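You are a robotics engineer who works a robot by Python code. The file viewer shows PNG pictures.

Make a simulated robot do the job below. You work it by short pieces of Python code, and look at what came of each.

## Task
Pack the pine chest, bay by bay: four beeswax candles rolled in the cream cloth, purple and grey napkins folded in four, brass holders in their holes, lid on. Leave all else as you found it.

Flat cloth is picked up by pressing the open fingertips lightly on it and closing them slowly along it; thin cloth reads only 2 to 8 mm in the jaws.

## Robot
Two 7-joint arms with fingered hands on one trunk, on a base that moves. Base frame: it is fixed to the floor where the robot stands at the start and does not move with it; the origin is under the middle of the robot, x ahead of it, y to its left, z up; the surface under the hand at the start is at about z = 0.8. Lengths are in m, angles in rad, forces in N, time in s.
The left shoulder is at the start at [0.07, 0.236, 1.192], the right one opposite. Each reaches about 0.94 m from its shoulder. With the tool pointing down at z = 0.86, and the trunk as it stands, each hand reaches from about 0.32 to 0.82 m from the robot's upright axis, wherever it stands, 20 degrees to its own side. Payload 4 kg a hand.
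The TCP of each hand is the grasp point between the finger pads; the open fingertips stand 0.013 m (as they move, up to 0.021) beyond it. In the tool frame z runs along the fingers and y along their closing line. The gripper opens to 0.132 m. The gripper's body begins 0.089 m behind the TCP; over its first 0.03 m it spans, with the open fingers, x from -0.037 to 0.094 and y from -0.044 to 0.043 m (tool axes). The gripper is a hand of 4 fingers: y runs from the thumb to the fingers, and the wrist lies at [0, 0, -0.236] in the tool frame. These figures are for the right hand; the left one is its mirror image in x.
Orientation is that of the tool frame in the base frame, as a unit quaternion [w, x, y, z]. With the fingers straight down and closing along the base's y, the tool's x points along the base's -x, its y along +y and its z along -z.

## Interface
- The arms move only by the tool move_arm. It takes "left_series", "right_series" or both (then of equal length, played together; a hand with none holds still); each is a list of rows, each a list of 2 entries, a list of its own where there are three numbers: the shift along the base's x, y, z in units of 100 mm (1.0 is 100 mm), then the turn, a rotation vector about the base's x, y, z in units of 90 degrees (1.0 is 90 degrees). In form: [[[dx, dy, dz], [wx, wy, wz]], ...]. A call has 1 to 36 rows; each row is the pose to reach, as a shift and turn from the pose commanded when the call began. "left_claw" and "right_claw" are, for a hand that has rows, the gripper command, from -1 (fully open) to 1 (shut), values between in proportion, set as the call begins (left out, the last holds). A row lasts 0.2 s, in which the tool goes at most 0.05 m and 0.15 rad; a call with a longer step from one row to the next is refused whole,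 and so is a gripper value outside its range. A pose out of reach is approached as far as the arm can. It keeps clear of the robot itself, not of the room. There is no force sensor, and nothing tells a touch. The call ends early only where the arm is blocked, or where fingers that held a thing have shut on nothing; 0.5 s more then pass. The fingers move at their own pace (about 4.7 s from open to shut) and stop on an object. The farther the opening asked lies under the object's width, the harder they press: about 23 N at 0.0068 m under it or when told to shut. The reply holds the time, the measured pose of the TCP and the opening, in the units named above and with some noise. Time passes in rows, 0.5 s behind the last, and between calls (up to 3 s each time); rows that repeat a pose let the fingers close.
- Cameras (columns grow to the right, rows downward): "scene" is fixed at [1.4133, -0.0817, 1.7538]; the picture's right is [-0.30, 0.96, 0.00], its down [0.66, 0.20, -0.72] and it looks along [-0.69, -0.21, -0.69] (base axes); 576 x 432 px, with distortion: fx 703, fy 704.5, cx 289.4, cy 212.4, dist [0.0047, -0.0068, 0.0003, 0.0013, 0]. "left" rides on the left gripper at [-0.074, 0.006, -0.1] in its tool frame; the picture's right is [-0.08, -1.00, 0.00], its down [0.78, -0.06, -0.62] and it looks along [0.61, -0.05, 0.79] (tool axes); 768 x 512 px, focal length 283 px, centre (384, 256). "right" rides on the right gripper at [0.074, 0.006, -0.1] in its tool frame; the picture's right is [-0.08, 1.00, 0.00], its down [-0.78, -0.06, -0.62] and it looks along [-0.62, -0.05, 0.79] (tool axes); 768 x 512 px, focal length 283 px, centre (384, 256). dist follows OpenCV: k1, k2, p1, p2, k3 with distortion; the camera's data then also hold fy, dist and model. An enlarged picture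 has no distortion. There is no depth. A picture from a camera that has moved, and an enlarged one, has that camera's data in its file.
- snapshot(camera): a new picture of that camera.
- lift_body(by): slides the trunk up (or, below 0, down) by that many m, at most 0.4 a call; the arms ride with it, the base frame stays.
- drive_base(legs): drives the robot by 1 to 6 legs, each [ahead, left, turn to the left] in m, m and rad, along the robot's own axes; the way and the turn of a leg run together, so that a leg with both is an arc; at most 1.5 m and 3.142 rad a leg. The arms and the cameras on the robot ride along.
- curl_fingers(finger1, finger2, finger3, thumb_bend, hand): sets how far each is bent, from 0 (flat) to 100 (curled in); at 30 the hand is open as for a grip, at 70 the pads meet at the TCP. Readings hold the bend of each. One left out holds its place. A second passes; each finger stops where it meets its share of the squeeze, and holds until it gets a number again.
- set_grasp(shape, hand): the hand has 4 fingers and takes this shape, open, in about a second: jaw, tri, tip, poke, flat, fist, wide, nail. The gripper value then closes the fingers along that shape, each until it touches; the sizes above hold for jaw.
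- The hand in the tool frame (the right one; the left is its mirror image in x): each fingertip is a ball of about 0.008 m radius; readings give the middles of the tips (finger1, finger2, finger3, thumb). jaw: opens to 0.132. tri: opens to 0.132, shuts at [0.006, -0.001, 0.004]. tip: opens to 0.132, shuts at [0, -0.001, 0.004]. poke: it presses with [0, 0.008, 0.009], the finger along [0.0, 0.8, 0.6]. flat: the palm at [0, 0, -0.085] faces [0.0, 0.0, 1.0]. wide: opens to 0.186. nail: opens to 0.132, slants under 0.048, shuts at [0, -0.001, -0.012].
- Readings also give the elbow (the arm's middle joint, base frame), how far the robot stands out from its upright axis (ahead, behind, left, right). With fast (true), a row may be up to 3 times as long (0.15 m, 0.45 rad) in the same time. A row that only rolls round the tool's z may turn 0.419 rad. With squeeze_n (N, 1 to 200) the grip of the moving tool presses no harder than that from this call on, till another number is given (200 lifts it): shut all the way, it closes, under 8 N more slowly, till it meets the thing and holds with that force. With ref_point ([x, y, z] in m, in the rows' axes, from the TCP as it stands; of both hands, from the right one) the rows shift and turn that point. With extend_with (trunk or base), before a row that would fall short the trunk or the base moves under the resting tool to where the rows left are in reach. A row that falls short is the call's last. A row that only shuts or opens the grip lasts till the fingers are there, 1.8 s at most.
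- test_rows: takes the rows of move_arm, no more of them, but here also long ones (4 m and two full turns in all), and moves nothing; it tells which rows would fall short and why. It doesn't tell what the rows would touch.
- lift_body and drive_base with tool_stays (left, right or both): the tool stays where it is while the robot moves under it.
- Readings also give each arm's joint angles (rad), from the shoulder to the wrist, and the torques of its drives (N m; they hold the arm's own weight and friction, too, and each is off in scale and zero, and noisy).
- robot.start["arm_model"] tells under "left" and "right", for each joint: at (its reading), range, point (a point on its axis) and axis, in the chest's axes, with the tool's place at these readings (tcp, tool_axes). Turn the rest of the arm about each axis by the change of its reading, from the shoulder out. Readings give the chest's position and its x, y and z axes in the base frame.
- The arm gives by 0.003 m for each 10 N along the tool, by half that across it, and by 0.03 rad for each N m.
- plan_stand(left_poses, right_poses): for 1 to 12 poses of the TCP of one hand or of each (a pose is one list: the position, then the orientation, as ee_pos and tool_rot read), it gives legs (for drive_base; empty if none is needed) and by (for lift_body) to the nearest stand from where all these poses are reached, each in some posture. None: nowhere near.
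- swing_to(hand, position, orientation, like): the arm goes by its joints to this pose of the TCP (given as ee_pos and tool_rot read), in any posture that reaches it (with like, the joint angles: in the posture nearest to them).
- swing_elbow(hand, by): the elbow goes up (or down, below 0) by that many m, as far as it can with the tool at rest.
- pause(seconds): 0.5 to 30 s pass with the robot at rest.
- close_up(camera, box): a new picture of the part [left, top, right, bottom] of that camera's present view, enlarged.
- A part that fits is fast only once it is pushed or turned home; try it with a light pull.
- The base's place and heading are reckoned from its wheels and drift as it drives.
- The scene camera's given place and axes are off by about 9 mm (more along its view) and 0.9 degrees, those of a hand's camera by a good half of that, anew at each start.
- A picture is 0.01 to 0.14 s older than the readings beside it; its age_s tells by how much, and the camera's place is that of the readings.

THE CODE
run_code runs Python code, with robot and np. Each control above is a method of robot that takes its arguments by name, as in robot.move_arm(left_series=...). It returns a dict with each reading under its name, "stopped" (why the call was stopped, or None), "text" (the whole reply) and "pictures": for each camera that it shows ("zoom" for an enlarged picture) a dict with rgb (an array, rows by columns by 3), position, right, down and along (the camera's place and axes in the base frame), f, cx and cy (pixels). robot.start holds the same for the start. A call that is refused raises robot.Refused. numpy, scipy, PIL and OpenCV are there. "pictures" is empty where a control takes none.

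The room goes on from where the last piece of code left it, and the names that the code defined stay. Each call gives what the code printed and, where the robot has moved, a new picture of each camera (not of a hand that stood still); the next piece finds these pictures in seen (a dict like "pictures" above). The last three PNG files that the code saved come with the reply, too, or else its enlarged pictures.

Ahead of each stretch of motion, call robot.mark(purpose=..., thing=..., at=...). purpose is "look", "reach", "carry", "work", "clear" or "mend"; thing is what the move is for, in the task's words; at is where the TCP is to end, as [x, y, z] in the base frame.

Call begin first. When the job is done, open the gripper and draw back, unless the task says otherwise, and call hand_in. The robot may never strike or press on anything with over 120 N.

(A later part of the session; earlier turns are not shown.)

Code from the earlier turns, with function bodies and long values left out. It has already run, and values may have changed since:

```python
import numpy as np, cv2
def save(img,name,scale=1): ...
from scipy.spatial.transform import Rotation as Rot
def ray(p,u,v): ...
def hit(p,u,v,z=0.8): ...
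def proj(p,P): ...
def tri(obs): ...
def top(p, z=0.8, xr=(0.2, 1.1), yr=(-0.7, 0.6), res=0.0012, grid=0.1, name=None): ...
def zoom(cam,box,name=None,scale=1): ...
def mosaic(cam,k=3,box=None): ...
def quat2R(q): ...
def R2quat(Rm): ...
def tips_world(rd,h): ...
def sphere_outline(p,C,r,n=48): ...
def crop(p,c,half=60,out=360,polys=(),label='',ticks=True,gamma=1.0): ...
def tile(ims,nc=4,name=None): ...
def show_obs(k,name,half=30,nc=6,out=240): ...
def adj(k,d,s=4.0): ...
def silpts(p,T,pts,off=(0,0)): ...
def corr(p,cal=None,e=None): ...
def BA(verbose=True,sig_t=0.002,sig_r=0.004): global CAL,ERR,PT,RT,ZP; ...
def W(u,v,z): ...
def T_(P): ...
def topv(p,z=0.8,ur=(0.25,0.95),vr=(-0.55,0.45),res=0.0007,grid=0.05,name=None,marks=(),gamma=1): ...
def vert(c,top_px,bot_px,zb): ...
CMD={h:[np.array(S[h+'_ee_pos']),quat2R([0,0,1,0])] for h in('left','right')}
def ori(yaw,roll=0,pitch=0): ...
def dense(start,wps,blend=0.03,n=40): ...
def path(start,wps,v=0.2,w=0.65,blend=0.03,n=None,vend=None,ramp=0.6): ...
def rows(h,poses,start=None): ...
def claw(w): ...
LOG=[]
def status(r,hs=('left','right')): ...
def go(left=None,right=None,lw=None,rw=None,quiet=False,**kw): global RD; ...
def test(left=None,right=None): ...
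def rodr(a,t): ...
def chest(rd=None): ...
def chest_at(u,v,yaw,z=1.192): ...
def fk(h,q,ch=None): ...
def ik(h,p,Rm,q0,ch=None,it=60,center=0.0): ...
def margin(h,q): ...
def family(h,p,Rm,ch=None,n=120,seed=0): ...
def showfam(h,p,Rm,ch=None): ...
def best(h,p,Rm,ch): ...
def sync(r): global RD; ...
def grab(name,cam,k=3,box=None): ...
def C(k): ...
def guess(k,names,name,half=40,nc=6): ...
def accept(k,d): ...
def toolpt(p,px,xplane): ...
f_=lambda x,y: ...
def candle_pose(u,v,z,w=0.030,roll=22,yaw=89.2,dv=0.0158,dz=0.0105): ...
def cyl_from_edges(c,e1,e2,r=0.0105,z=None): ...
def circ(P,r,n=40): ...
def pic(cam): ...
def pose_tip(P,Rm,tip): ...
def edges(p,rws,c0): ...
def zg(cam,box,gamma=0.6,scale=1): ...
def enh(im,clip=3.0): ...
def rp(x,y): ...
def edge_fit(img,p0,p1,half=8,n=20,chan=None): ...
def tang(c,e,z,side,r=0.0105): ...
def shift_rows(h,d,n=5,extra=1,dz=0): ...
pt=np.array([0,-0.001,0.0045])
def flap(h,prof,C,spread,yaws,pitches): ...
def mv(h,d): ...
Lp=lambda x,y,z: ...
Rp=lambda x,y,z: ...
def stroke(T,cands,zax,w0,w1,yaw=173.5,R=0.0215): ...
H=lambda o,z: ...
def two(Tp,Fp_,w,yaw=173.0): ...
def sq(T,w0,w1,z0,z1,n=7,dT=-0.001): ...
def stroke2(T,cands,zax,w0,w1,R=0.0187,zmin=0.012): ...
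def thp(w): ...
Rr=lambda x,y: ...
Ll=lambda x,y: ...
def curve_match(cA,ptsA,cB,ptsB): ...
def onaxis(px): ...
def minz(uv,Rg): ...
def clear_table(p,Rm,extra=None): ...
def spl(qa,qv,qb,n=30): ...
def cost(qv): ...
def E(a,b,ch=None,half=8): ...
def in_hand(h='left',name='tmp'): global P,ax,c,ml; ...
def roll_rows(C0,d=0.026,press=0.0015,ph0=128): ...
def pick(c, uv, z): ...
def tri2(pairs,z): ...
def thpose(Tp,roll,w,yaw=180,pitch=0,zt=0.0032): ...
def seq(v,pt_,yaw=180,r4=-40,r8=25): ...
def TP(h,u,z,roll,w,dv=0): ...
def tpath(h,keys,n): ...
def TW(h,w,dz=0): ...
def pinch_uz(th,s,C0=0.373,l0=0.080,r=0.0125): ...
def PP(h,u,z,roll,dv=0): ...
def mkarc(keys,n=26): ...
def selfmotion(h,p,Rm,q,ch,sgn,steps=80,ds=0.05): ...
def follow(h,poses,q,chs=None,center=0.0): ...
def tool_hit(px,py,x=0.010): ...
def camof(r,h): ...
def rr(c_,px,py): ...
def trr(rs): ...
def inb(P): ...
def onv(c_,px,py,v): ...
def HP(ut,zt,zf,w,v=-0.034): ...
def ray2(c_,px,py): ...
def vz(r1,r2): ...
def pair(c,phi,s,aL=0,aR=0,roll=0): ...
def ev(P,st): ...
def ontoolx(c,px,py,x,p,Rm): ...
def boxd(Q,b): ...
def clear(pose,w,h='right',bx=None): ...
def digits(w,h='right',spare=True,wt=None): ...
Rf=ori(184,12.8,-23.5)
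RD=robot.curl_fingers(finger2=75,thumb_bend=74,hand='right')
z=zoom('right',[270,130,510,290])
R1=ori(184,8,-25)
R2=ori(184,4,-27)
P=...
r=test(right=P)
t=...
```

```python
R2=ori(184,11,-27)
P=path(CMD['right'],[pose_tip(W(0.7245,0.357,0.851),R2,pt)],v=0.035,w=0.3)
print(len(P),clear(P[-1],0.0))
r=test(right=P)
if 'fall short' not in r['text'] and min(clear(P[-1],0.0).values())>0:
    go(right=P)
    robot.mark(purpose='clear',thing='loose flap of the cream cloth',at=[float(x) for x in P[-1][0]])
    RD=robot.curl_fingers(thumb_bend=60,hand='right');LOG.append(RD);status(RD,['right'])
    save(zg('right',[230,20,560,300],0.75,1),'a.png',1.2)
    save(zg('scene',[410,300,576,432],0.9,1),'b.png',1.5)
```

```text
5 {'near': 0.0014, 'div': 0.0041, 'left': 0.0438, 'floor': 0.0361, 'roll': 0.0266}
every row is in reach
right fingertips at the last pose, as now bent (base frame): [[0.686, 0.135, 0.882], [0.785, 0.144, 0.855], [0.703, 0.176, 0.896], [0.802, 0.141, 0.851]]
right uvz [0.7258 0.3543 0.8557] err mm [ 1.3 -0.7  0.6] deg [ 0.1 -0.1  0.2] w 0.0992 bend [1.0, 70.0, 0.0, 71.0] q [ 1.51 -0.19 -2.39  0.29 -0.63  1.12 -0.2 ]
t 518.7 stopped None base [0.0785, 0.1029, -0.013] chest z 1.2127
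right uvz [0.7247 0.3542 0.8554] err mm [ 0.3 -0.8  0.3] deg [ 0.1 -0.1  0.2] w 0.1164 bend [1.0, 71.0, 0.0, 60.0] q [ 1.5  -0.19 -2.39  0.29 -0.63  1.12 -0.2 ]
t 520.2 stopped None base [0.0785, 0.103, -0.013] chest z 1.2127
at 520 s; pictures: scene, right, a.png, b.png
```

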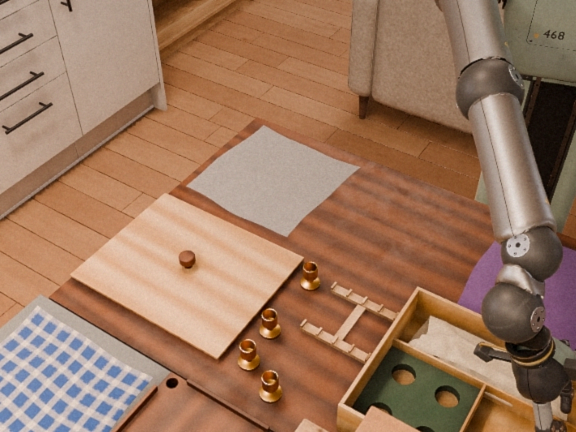

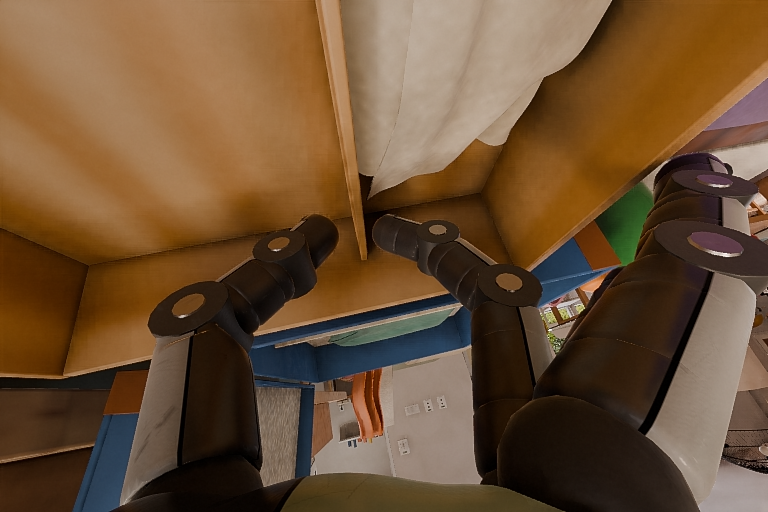

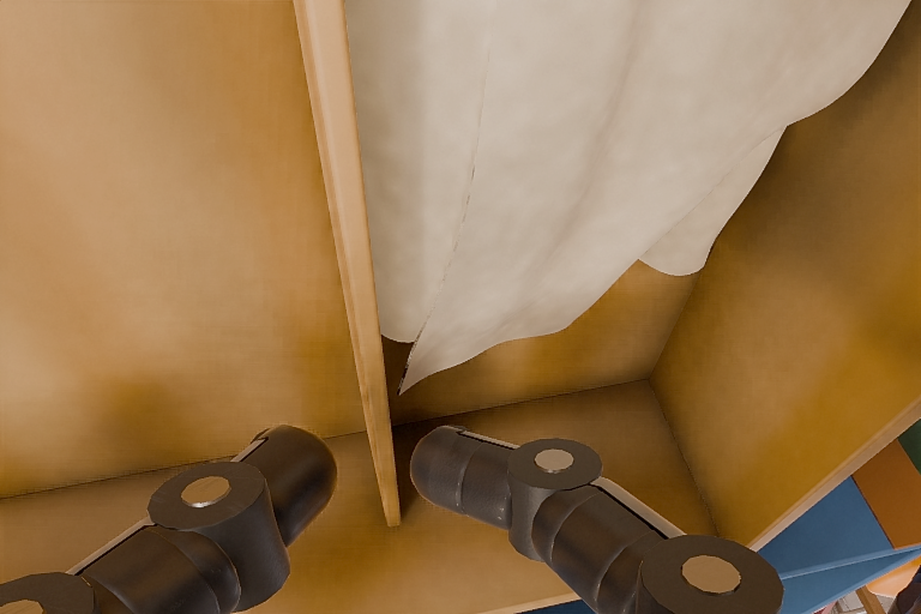

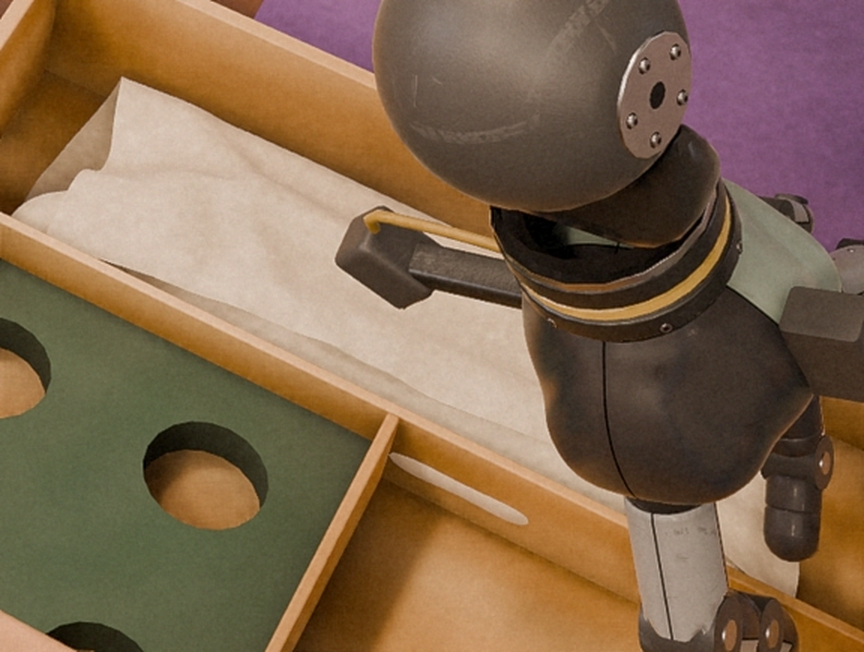

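```python
up=pose_tip(W(0.712,0.349,0.905),ori(188,6,-22),pt)
P=path(CMD['right'],[pose_tip(W(0.722,0.356,0.87),ori(184,11,-27),pt),up],v=0.1,w=0.4,blend=0.01)
print([min(clear(p,0.02).values()) for p in P],clear(up,0.132))
H=pair((0.456,0.2675,0.862),180,0.206,0,0)
PR=path(up,[pose_tip(W(0.62,0.305,0.905),ori(235,0,-8),pt),H['right']],v=0.1,w=0.5,n=19)
PL=path(CMD['left'],[pose_tip(W(0.385,0.32,0.90),ori(235,0,0),pt),H['left']],v=0.1,w=0.5,n=19)
print([min(clear(p,max(0.028,0.132-0.0056*i)).values()) for i,p in enumerate(PR)])
r=test(right=P+PR,left=[tuple(CMD['left'])]*len(P)+PL)
if 'fall short' not in r['text']:
    robot.mark(purpose='clear',thing='candles rolled in the cream cloth',at=[float(x) for x in up[0]])
    go(right=P,quiet=True)
    robot.mark(purpose='reach',thing='purple napkin',at=[float(x) for x in H['right'][0]])
    RD=robot.set_grasp(shape='tip',hand='right');LOG.append(RD)
    go(left=PL,right=PR,rw=0.030,lw=0.030,squeeze_n=12)
    save(zg('scene',[400,290,576,432],0.9,1),'b.png',1.5)
```

```text
[0.0031, 0.0121, 0.0263, 0.0403, 0.048, 0.0495] {'near': 0.0363, 'div': 0.072, 'left': 0.0501, 'floor': 0.0839, 'roll': 0.0732}
[0.0362, 0.0352, 0.0338, 0.0332, 0.0335, 0.0345, 0.0362, 0.0384, 0.0405, 0.0321, 0.025, 0.0206, 0.021, 0.0273, 0.0373, 0.0472, 0.0457, 0.0451, 0.045]
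every row is in reach
left fingertips at the last pose, as now bent (base frame): [[0.363, 0.067, 0.878], [0.406, 0.137, 0.862], [0.407, 0.054, 0.878], [0.419, 0.183, 0.864]]
right fingertips at the last pose, as now bent (base frame): [[0.605, -0.004, 0.88], [0.609, 0.095, 0.865], [0.56, 0.008, 0.881], [0.618, 0.127, 0.863]]
left uvz [0.353  0.2663 0.867 ] err mm [-0.  -0.2  0.5] deg [-0.1 -0.  -0.1] w 0.0312 bend [1.0, 61.0, 0.0, 60.0] q [ 1.8   0.31 -1.92  2.31 -1.22 -0.02  1.7 ]
right uvz [0.5593 0.2667 0.8673] err mm [0.3 0.2 0.8] deg [0.1 0.2 0. ] w 0.0312 bend [5.0, 61.0, 3.0, 60.0] q [ 1.96  0.   -2.25  1.57 -0.89  0.4  -1.31]
t 527.6 stopped None base [0.0785, 0.1029, -0.013] chest z 1.2129
at 528 s; pictures: scene, right, left, b.png
```

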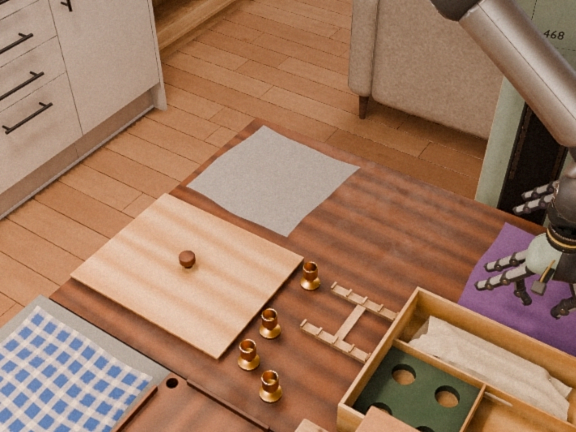

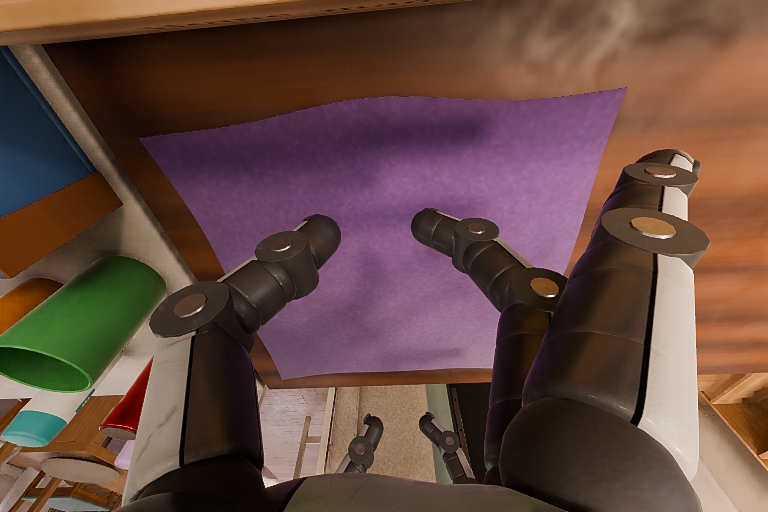

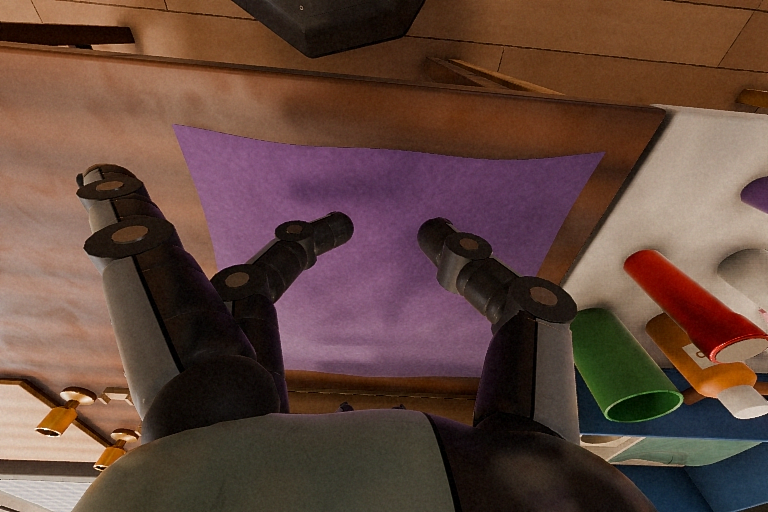

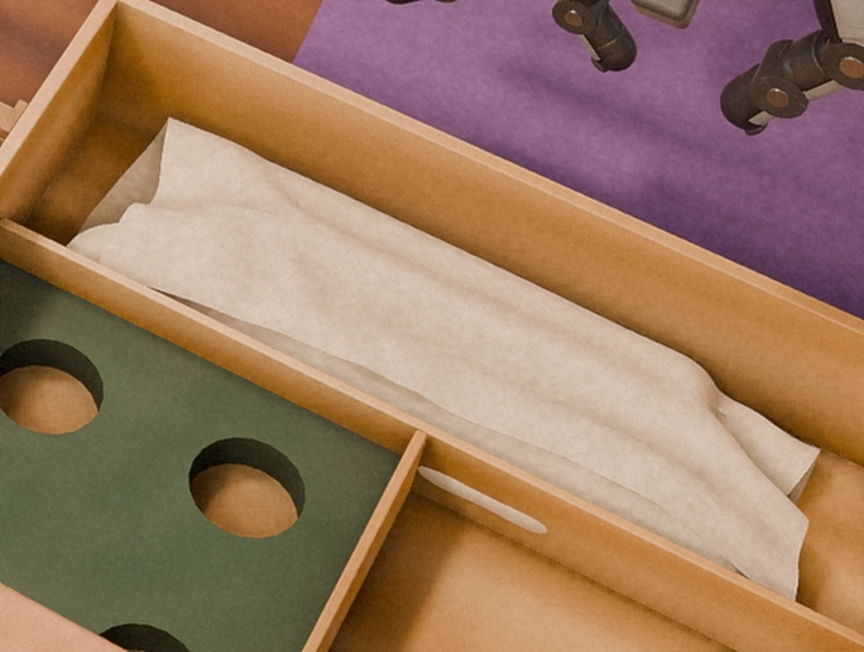

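```python
mL=grab('p1L','left',2);mR=grab('p1R','right',2);cL=corr(mL);cR=corr(mR)
for n,c,pts in [('R',cR,[(139,138),(627,87),(283,379),(400,96)]),('L',cL,[(173,124),(604,152),(380,148)])]:
    print(n,[T_(hit(c,(a+0.5)*2-0.5,(b+0.5)*2-0.5,0.8)).round(4).tolist() for a,b in pts])
a=topv(cL,0.8,(0.28,0.63),(0.09,0.44),res=0.0005,gamma=0.8,marks=[(0.353,0.2675),(0.559,0.2675)])
b=topv(cR,0.8,(0.28,0.63),(0.09,0.44),res=0.0005,gamma=0.8,marks=[(0.353,0.2675),(0.559,0.2675)])
save(np.concatenate([a,b],1),'a.png')
```

```text
R [[0.59, 0.3992, 0.8], [0.5956, 0.1367, 0.8], [0.3247, 0.3961, 0.8], [0.6001, 0.2519, 0.8]]
L [[0.3293, 0.1412, 0.8], [0.3262, 0.3993, 0.8], [0.334, 0.2615, 0.8]]
at 528 s; pictures: a.png
```

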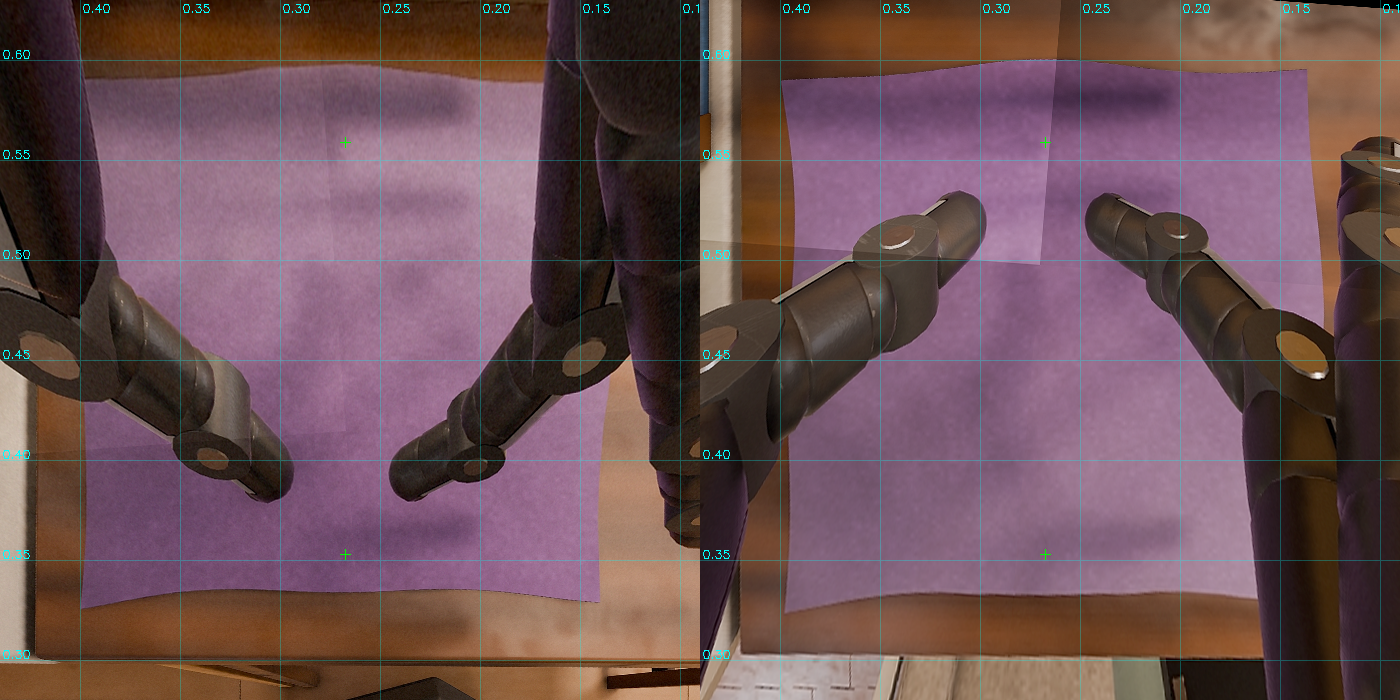

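```python
R270=ori(270)
def tcp_at(u,v,z,Rm): 
    p=pose_tip(W(u,v,0),Rm,pt)[0];p[2]=z;return p,Rm
gL=tcp_at(0.362,0.2695,0.8128,R270);gR=tcp_at(0.573,0.2665,0.8127,R270)
PL=path(CMD['left'],[tcp_at(0.362,0.2695,0.83,R270),gL],v=0.09,vend=(0.02,0.008),n=8,blend=0.01)
PR=path(CMD['right'],[tcp_at(0.573,0.2665,0.83,R270),gR],v=0.09,vend=(0.02,0.008),n=8,blend=0.01)
r=test(left=PL,right=PR)
if 'fall short' not in r['text']:
    robot.mark(purpose='reach',thing='purple napkin',at=[float(x) for x in gR[0]])
    go(left=PL,right=PR)
    for h in CMD: print(RD[h+'_fingertips'],[T_(t) for t in tips_world(RD,h)[[1,3]]])
    save(np.concatenate([zg('left',[264,160,504,320],0.7),zg('right',[264,160,504,320],0.7)],1),'a.png')
```

```text
every row is in reach
left fingertips at the last pose, as now bent (base frame): [[0.372, 0.066, 0.825], [0.415, 0.136, 0.808], [0.416, 0.054, 0.825], [0.429, 0.182, 0.81]]
right fingertips at the last pose, as now bent (base frame): [[0.619, -0.004, 0.821], [0.618, 0.075, 0.808], [0.575, 0.008, 0.822], [0.631, 0.121, 0.81]]
left uvz [0.3614 0.2681 0.8141] err mm [-0.6 -0.4  1.3] deg [-0.1 -0.  -0.1] w 0.0316 bend [1.0, 61.0, 0.0, 60.0] q [ 1.69  0.29 -2.01  2.22 -1.18 -0.15  1.6 ]
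right uvz [0.5734 0.2659 0.8152] err mm [0.4 0.4 2.5] deg [-0.   0.2  0. ] w 0.0316 bend [1.0, 61.0, 3.0, 60.0] q [ 1.8   0.01 -2.21  1.44 -0.96  0.3  -1.43]
t 529.3 stopped None base [0.0785, 0.1029, -0.013] chest z 1.2129
[[-0.023, 0.1017, -0.0122], [0.0008, 0.0224, 0.0048], [0.0228, 0.102, -0.0119], [0.0004, -0.0249, 0.0032]] [array([0.3622, 0.2457, 0.8093]), array([0.3618, 0.293 , 0.8109])]
[[0.0232, 0.103, -0.012], [-0.0006, 0.0233, 0.0049], [-0.0228, 0.0987, -0.0091], [-0.0001, -0.0242, 0.0031]] [array([0.5728, 0.2426, 0.8103]), array([0.5733, 0.2901, 0.8121])]
at 529 s; pictures: scene, right, left, a.png
```

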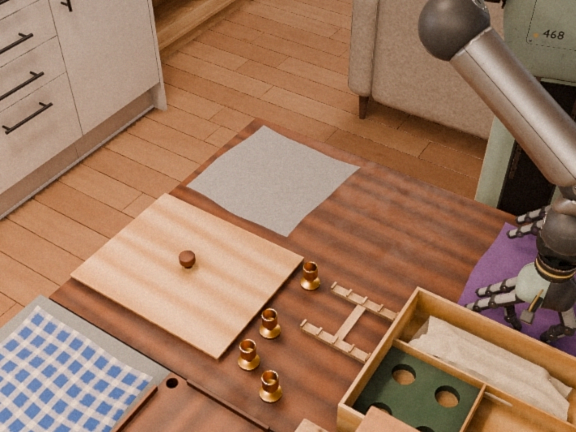

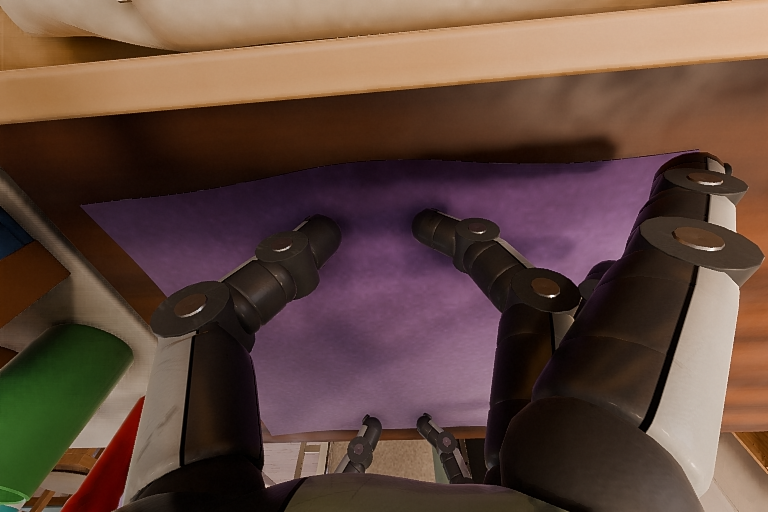

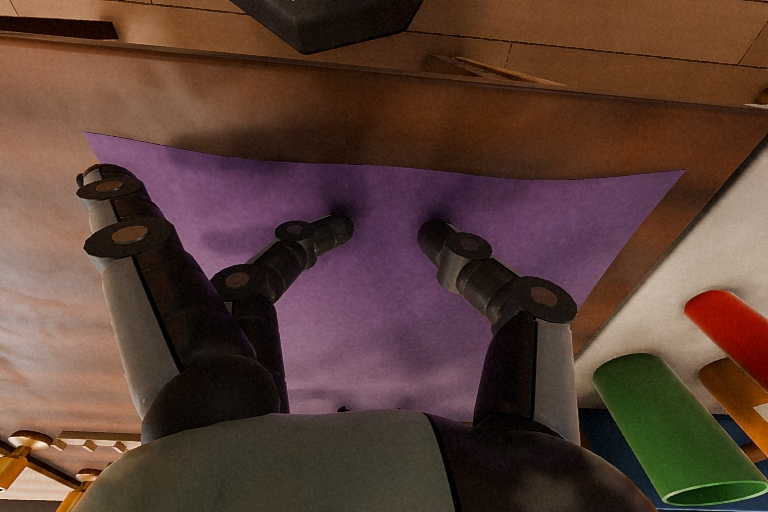

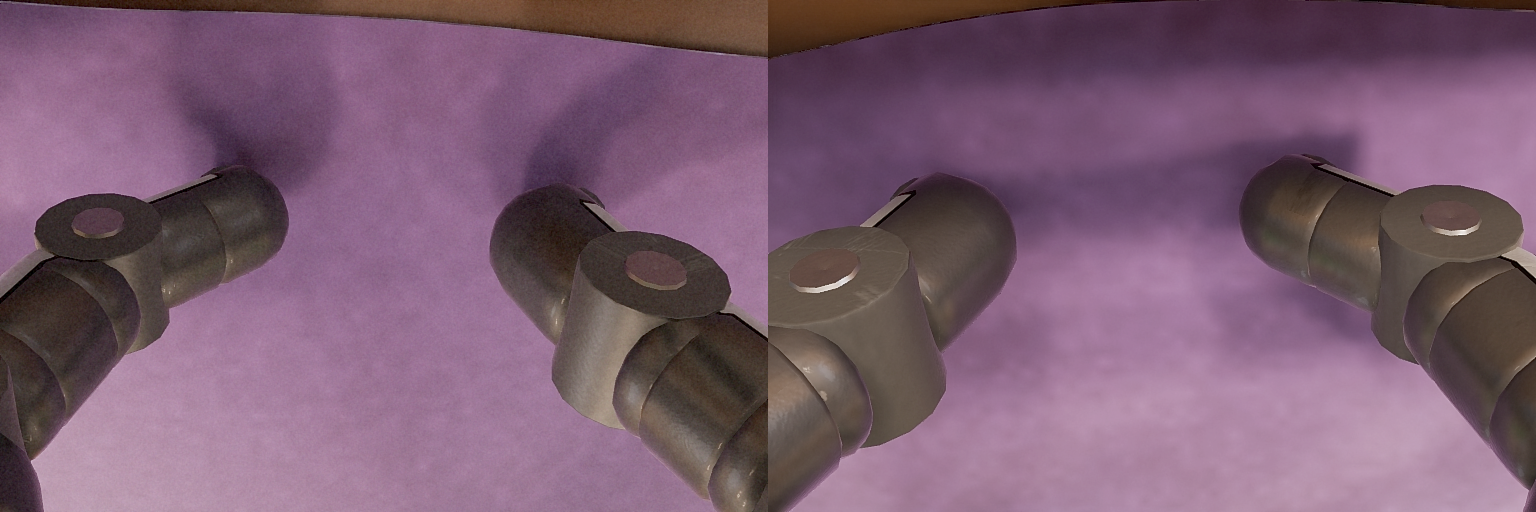

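```python
gL=tcp_at(0.362,0.2695,0.8114,R270)
robot.mark(purpose='work',thing='purple napkin',at=[float(x) for x in gR[0]])
go(left=[gL]*7,right=[gR]*7,lw=0,rw=0,squeeze_n=12)
def gap(h): t=np.array(RD[h+'_fingertips']);return round(float(np.linalg.norm(t[1]-t[3])),4)
for h in CMD: print(gap(h),RD[h+'_fingertips'],[T_(t) for t in tips_world(RD,h)[[1,3]]])
save(np.concatenate([zg('left',[264,140,504,300],0.7),zg('right',[264,140,504,300],0.7)],1),'a.png')
```

```text
left uvz [0.362  0.2673 0.8151] err mm [ 0.  -1.2  3.7] deg [-0.1 -0.  -0.1] w 0.0 bend [1.0, 71.0, 0.0, 69.0] q [ 1.69  0.29 -2.    2.21 -1.18 -0.14  1.6 ]
right uvz [0.5735 0.2659 0.8163] err mm [0.5 0.4 3.6] deg [0.1 0.1 0. ] w 0.0 bend [0.0, 70.0, 3.0, 70.0] q [ 1.8   0.02 -2.21  1.44 -0.96  0.3  -1.43]
t 531.2 stopped None base [0.0785, 0.103, -0.013] chest z 1.2129
0.017 [[-0.023, 0.1017, -0.0122], [-0.0001, 0.0047, 0.0056], [0.0228, 0.102, -0.0119], [0.0003, -0.0122, 0.004]] [array([0.3619, 0.2626, 0.8095]), array([0.3624, 0.2795, 0.8111])]
0.018 [[0.0235, 0.1031, -0.0127], [0.0001, 0.0071, 0.0062], [-0.0228, 0.0987, -0.0091], [-0.0004, -0.0108, 0.0043]] [array([0.5736, 0.2588, 0.8101]), array([0.5731, 0.2767, 0.812 ])]
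at 531 s; pictures: scene, right, left, a.png
```

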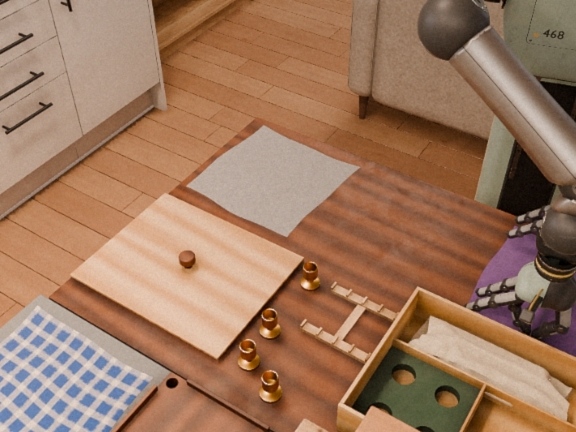

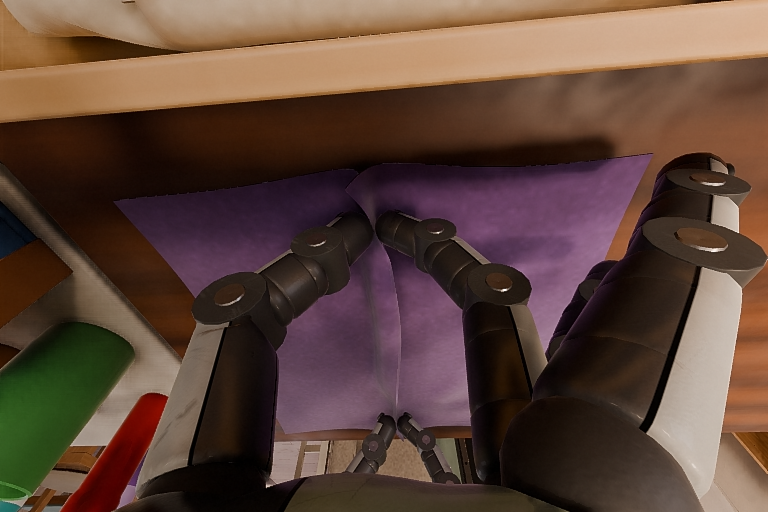

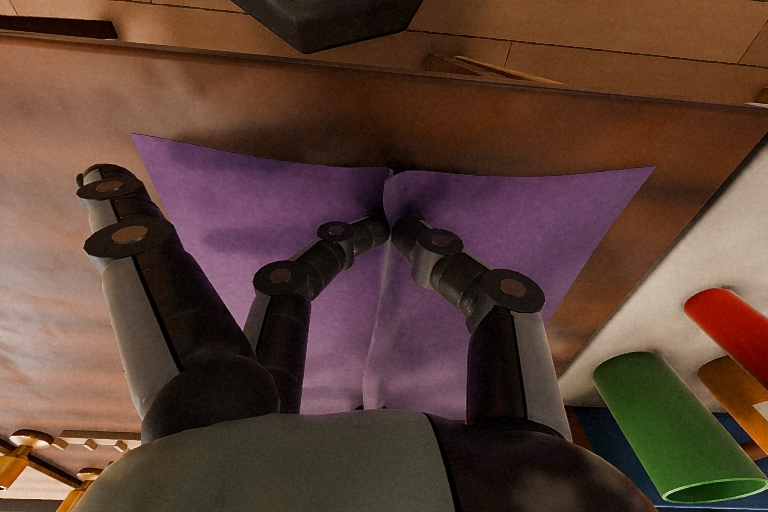

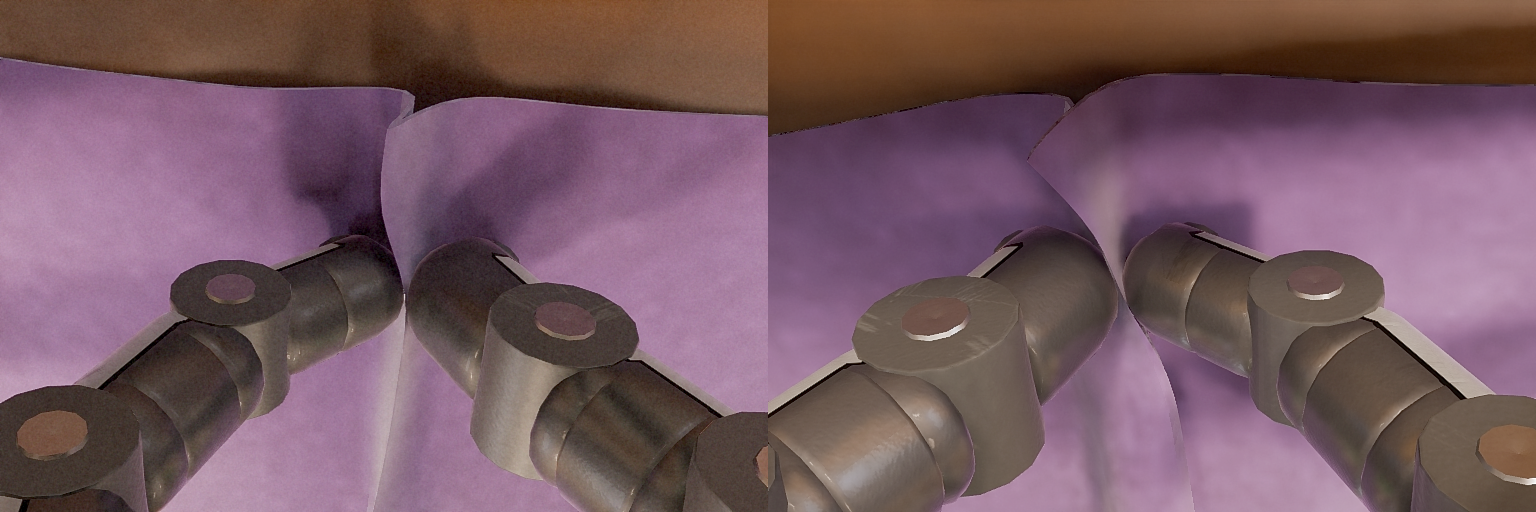

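```python
tL=tcp_at(0.3615,0.2695,0.948,R270);tR=tcp_at(0.574,0.2665,0.948,R270)
PL=path(CMD['left'],[tL],v=0.09,n=12);PR=path(CMD['right'],[tR],v=0.09,n=12)
r=test(left=PL,right=PR)
if 'fall short' not in r['text']:
    robot.mark(purpose='work',thing='purple napkin',at=[float(x) for x in tR[0]])
    go(left=PL,right=PR)
    for h in CMD: print(gap(h),RD[h+'_fingertips'])
    save(np.concatenate([zg('left',[204,20,564,300],0.7),zg('right',[204,20,564,300],0.7)],1),'a.png')
    save(zg('scene',[440,200,576,340],0.9,1),'b.png',1.5)
```

```text
every row is in reach
left fingertips at the last pose, as now bent (base frame): [[0.371, 0.066, 0.96], [0.42, 0.153, 0.942], [0.415, 0.054, 0.96], [0.425, 0.17, 0.944]]
right fingertips at the last pose, as now bent (base frame): [[0.619, -0.009, 0.962], [0.623, 0.09, 0.942], [0.576, 0.008, 0.958], [0.628, 0.107, 0.944]]
left uvz [0.3619 0.2679 0.9483] err mm [ 0.4 -0.6  0.3] deg [0.2 0.3 0. ] w 0.0 bend [26.0, 71.0, 27.0, 70.0] q [ 2.02  0.35 -1.83  2.35 -1.21  0.24  1.72]
right uvz [0.5742 0.2658 0.9482] err mm [0.2 0.3 0.2] deg [0.1 0.4 0. ] w 0.0 bend [27.0, 70.0, 26.0, 70.0] q [ 2.03  0.07 -2.09  1.53 -1.1   0.48 -1.43]
t 534.0 stopped None base [0.0785, 0.1029, -0.013] chest z 1.2127
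0.017 [[-0.0235, 0.0784, 0.004], [-0.0001, 0.0047, 0.0056], [0.0227, 0.0771, 0.0033], [0.0003, -0.0122, 0.004]]
0.018 [[0.0225, 0.0784, 0.0039], [0.0001, 0.0071, 0.0062], [-0.0233, 0.0783, 0.0038], [-0.0004, -0.0108, 0.0043]]
at 535 s; pictures: scene, right, left, a.png, b.png
```

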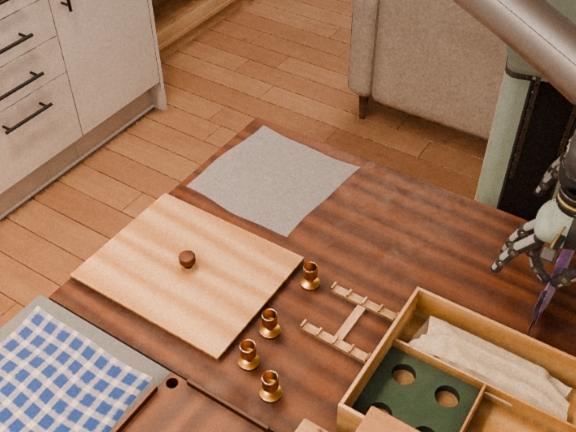

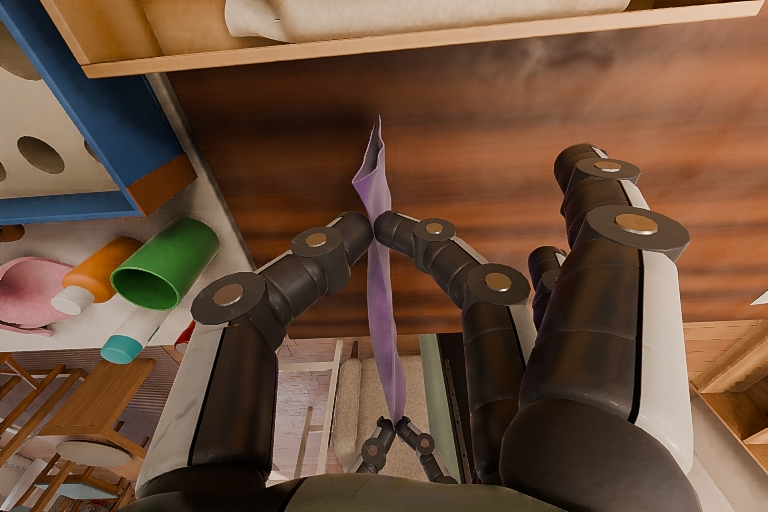

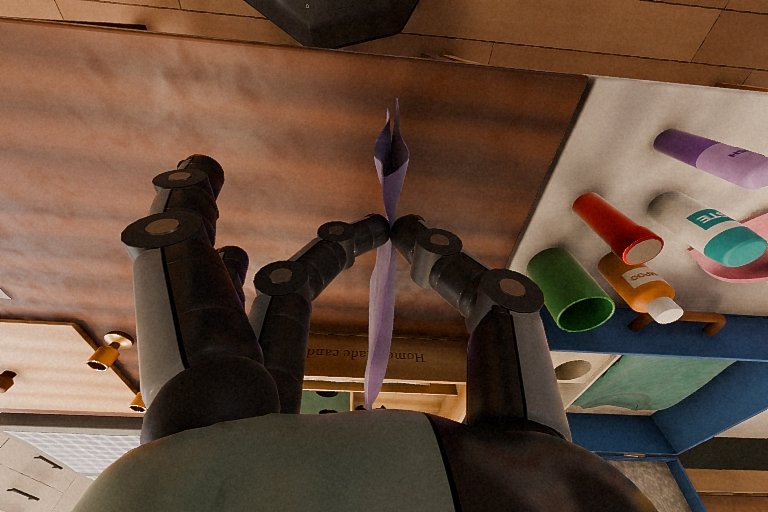

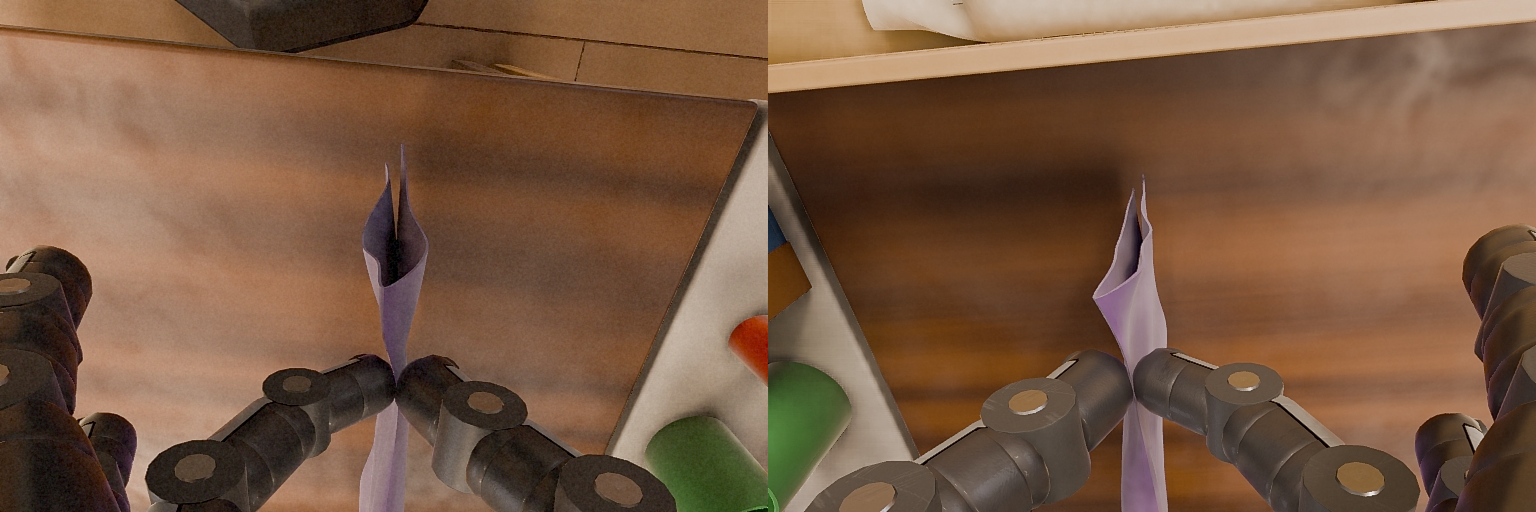

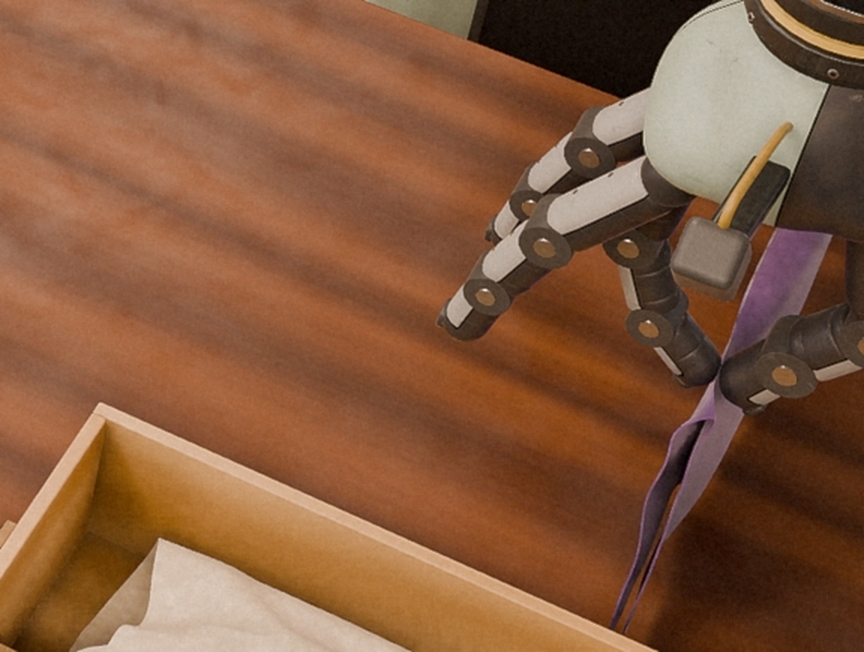

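```python
cur=(0.047,0.121,15.3,1.212)
for vc in (0.15,0.17,0.2): print(vc,ev(pair((0.467,vc,0.81),90,0.085,20,20),cur),ev(pair((0.467,vc,0.96),90,0.085,20,20),cur))
prof=[(-0.018,0.932),(-0.058,0.898),(-0.102,0.857),(-0.134,0.831),(-0.150,0.824)]
PL=path(CMD['left'],[tcp_at(0.3615,0.2695+d,z,R270) for d,z in prof],v=0.075,n=17,blend=0.015)
PR=path(CMD['right'],[tcp_at(0.574,0.2665+d,z,R270) for d,z in prof],v=0.075,n=17,blend=0.015)
r=test(left=PL,right=PR)
if 'fall short' not in r['text']:
    robot.mark(purpose='work',thing='purple napkin',at=[float(x) for x in PR[-1][0]])
    go(left=PL,right=PR)
    for h in CMD: print(gap(h),RD[h+'_fingertips'])
    save(zg('scene',[380,160,576,320],0.9,1),'b.png',1.5)
```

```text
0.15 {'left': 0.41, 'right': 0.3} {'left': 0.39, 'right': 0.14}
0.17 {'left': 0.41, 'right': 0.32} {'left': 0.38, 'right': 0.17}
0.2 {'left': 0.4, 'right': 0.36} {'left': 0.36, 'right': 0.21}
every row is in reach
left fingertips at the last pose, as now bent (base frame): [[0.336, -0.055, 0.82], [0.379, 0.009, 0.818], [0.381, -0.066, 0.82], [0.383, 0.026, 0.82]]
right fingertips at the last pose, as now bent (base frame): [[0.584, -0.129, 0.82], [0.582, -0.054, 0.818], [0.54, -0.116, 0.822], [0.587, -0.037, 0.82]]
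left uvz [0.3616 0.1179 0.8244] err mm [ 0.1 -0.6  0.4] deg [ 0.3  0.2 -0.1] w 0.0 bend [26.0, 71.0, 27.0, 70.0] q [ 1.74 -0.18 -1.94  1.98 -1.15 -0.    1.85]
right uvz [0.5746 0.1148 0.8245] err mm [ 0.6 -0.7  0.5] deg [-0.   0.2  0.1] w 0.0 bend [27.0, 70.0, 26.0, 70.0] q [ 1.86  0.43 -2.23  1.82 -1.    0.13 -1.54]
t 539.3 stopped None base [0.0785, 0.1029, -0.013] chest z 1.2123
0.017 [[-0.0235, 0.0784, 0.004], [-0.0001, 0.0047, 0.0056], [0.0227, 0.0771, 0.0033], [0.0003, -0.0122, 0.004]]
0.018 [[0.0225, 0.0784, 0.0039], [0.0001, 0.0071, 0.0062], [-0.0233, 0.0783, 0.0038], [-0.0004, -0.0108, 0.0043]]
at 539 s; pictures: scene, right, left, b.png
```

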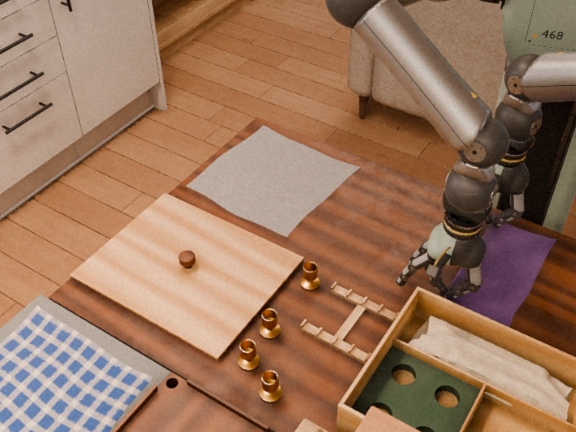

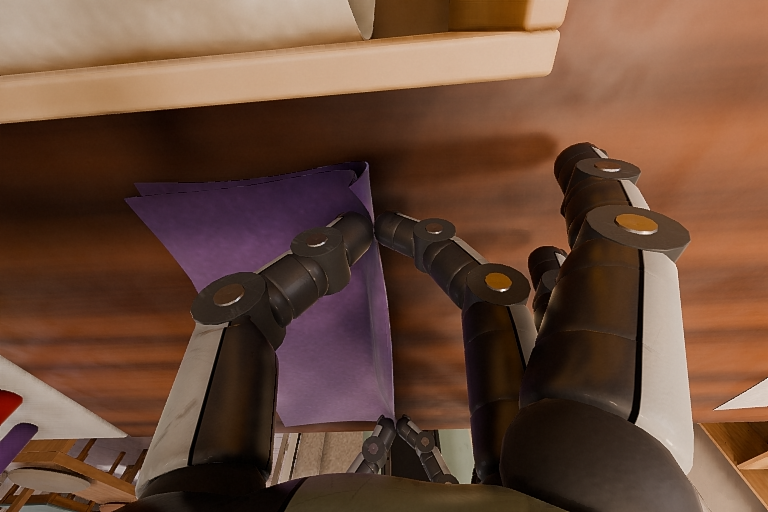

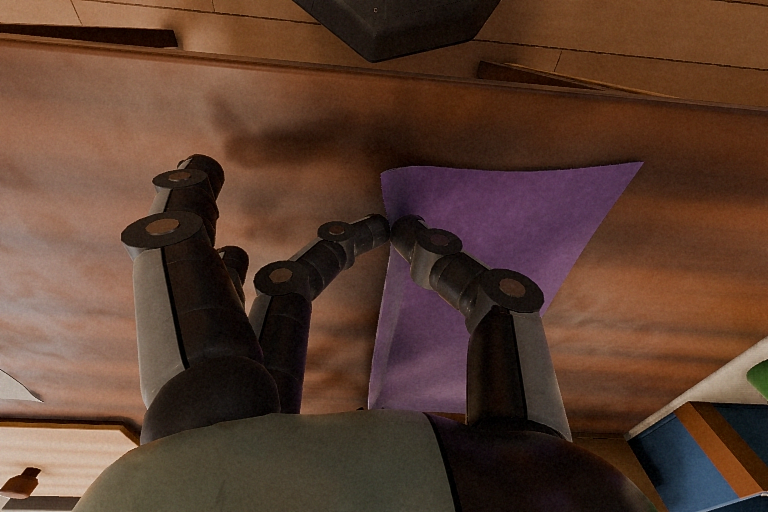

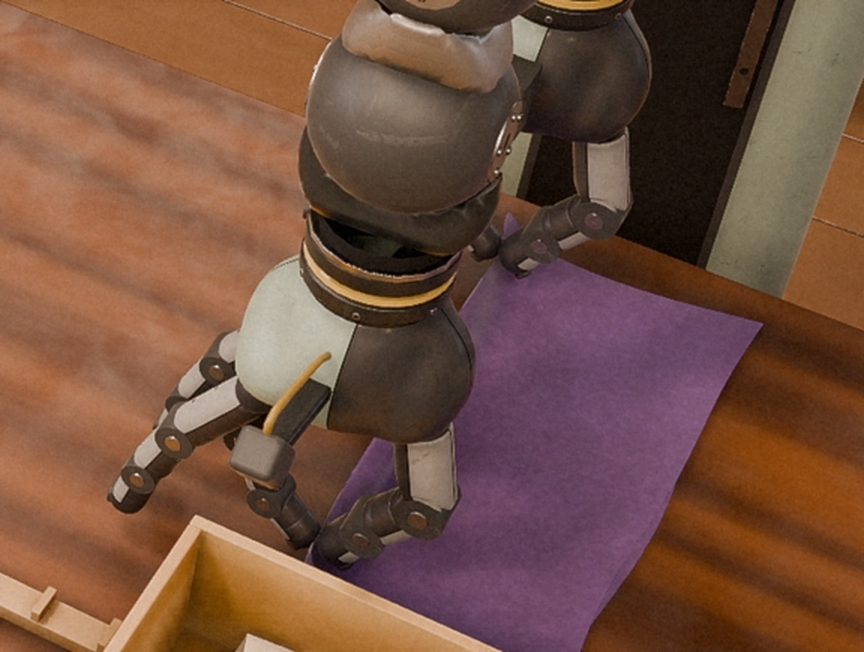

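```python
def pair_path(keys,n,v=0.12,w=0.5,ramp=0.6):
    """keys: list of (u,v,z,phi,s,aL,aR,roll); piecewise-linear in parameters, smoothed, eased"""
    from scipy.ndimage import uniform_filter1d
    K=np.array(keys,float);D=[]
    for a,b in zip(K[:-1],K[1:]):
        A=pair(a[:3],*a[3:]);B=pair(b[:3],*b[3:])
        T=max(max(np.linalg.norm(A[h][0]-B[h][0])/v,Rot.from_matrix(A[h][1]@B[h][1].T).magnitude()/w) for h in A)
        m=max(2,int(T/0.01));D.append(a+(b-a)*np.linspace(0,1,m,endpoint=False)[:,None])
    D=np.concatenate(D+[K[-1:]]);k=int(ramp/0.01)//2
    D=np.concatenate([np.repeat(D[:1],k,0),D,np.repeat(D[-1:],k,0)])
    D=uniform_filter1d(D,2*k+1,axis=0,mode='nearest')
    if n is None: n=int(np.ceil(len(D)*0.01/0.2))
    idx=np.linspace(0,len(D)-1,n+1)[1:]
    D=np.stack([np.interp(idx,np.arange(len(D)),D[:,j]) for j in range(D.shape[1])],1)
    ps=[pair(d[:3],*d[3:]) for d in D]
    return [p['left'] for p in ps],[p['right'] for p in ps]
for a in (10,14,18,22):
    keys=[(0.468,0.075,0.825,180,0.2125,0,0,0),(0.468,0.08,0.865,175,0.21,2,2,0),(0.467,0.14,0.875,120,0.14,a,a,0),(0.467,0.165,0.86,90,0.085,a,a,0)]
    PL,PR=pair_path(keys,14)
    r=robot.test_rows(left_series=rows('left',PL),right_series=rows('right',PR));print(a,r['text'][:400].split('\n')[0])
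save(np.zeros((8,8,3),np.uint8),'n.png')
```

```text
10 every row is in reach
14 every row is in reach
18 every row is in reach
22 every row is in reach
at 539 s; pictures: scene, n.png
```

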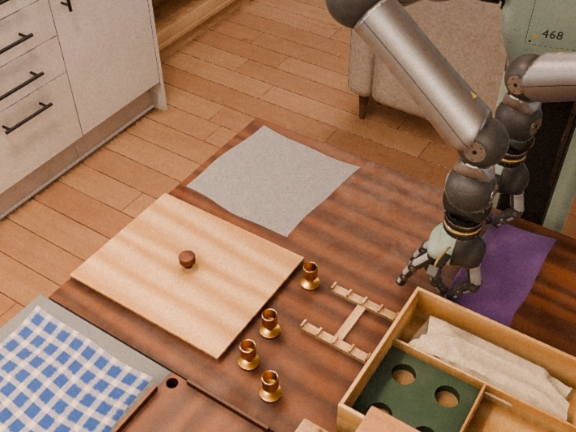

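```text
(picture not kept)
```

```python
for a in (0,3,5,7,9):
    keys=[(0.468,0.075,0.825,180,0.2125,0,0,0),(0.468,0.08,0.865,175,0.21,2,2,0),(0.467,0.14,0.875,120,0.14,a+4,a+4,0),(0.467,0.165,0.86,90,0.085,a,a,0),(0.467,0.165,0.815,90,0.085,a,a,0)]
    PL,PR=pair_path(keys,16)
    r=robot.test_rows(left_series=rows('left',PL),right_series=rows('right',PR));print(a,r['text'][:600].split('\n')[:2])
save(np.zeros((8,8,3),np.uint8),'n.png')
```

```text
0 ['right hand would fall short: row 14, 15, 16 (row 14: the arm would meet the other arm; short by 0.008 m and 0.035 rad; another posture of the arm reaches the last pose; with extend_with the robot looks for a place from which the rows are in reach)', 'left fingertips at the last pose, as now bent (base frame): [[0.436, 0.114, 0.815], [0.5, 0.072, 0.814], [0.425, 0.07, 0.815], [0.517, 0.067, 0.816]]']
3 ['every row is in reach', 'left fingertips at the last pose, as now bent (base frame): [[0.436, 0.114, 0.814], [0.5, 0.072, 0.814], [0.425, 0.07, 0.817], [0.516, 0.068, 0.816]]']
5 ['every row is in reach', 'left fingertips at the last pose, as now bent (base frame): [[0.436, 0.114, 0.813], [0.5, 0.072, 0.814], [0.425, 0.07, 0.817], [0.517, 0.068, 0.816]]']
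7 ['every row is in reach', 'left fingertips at the last pose, as now bent (base frame): [[0.436, 0.114, 0.813], [0.5, 0.072, 0.814], [0.425, 0.07, 0.818], [0.517, 0.068, 0.816]]']
9 ['every row is in reach', 'left fingertips at the last pose, as now bent (base frame): [[0.436, 0.114, 0.812], [0.5, 0.072, 0.814], [0.425, 0.07, 0.819], [0.517, 0.068, 0.816]]']
at 539 s; pictures: scene, n.png
```

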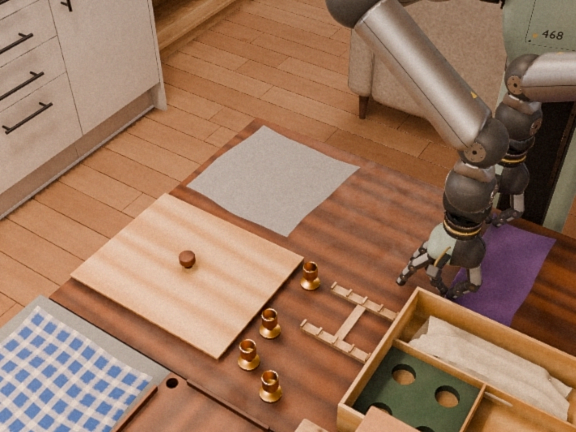

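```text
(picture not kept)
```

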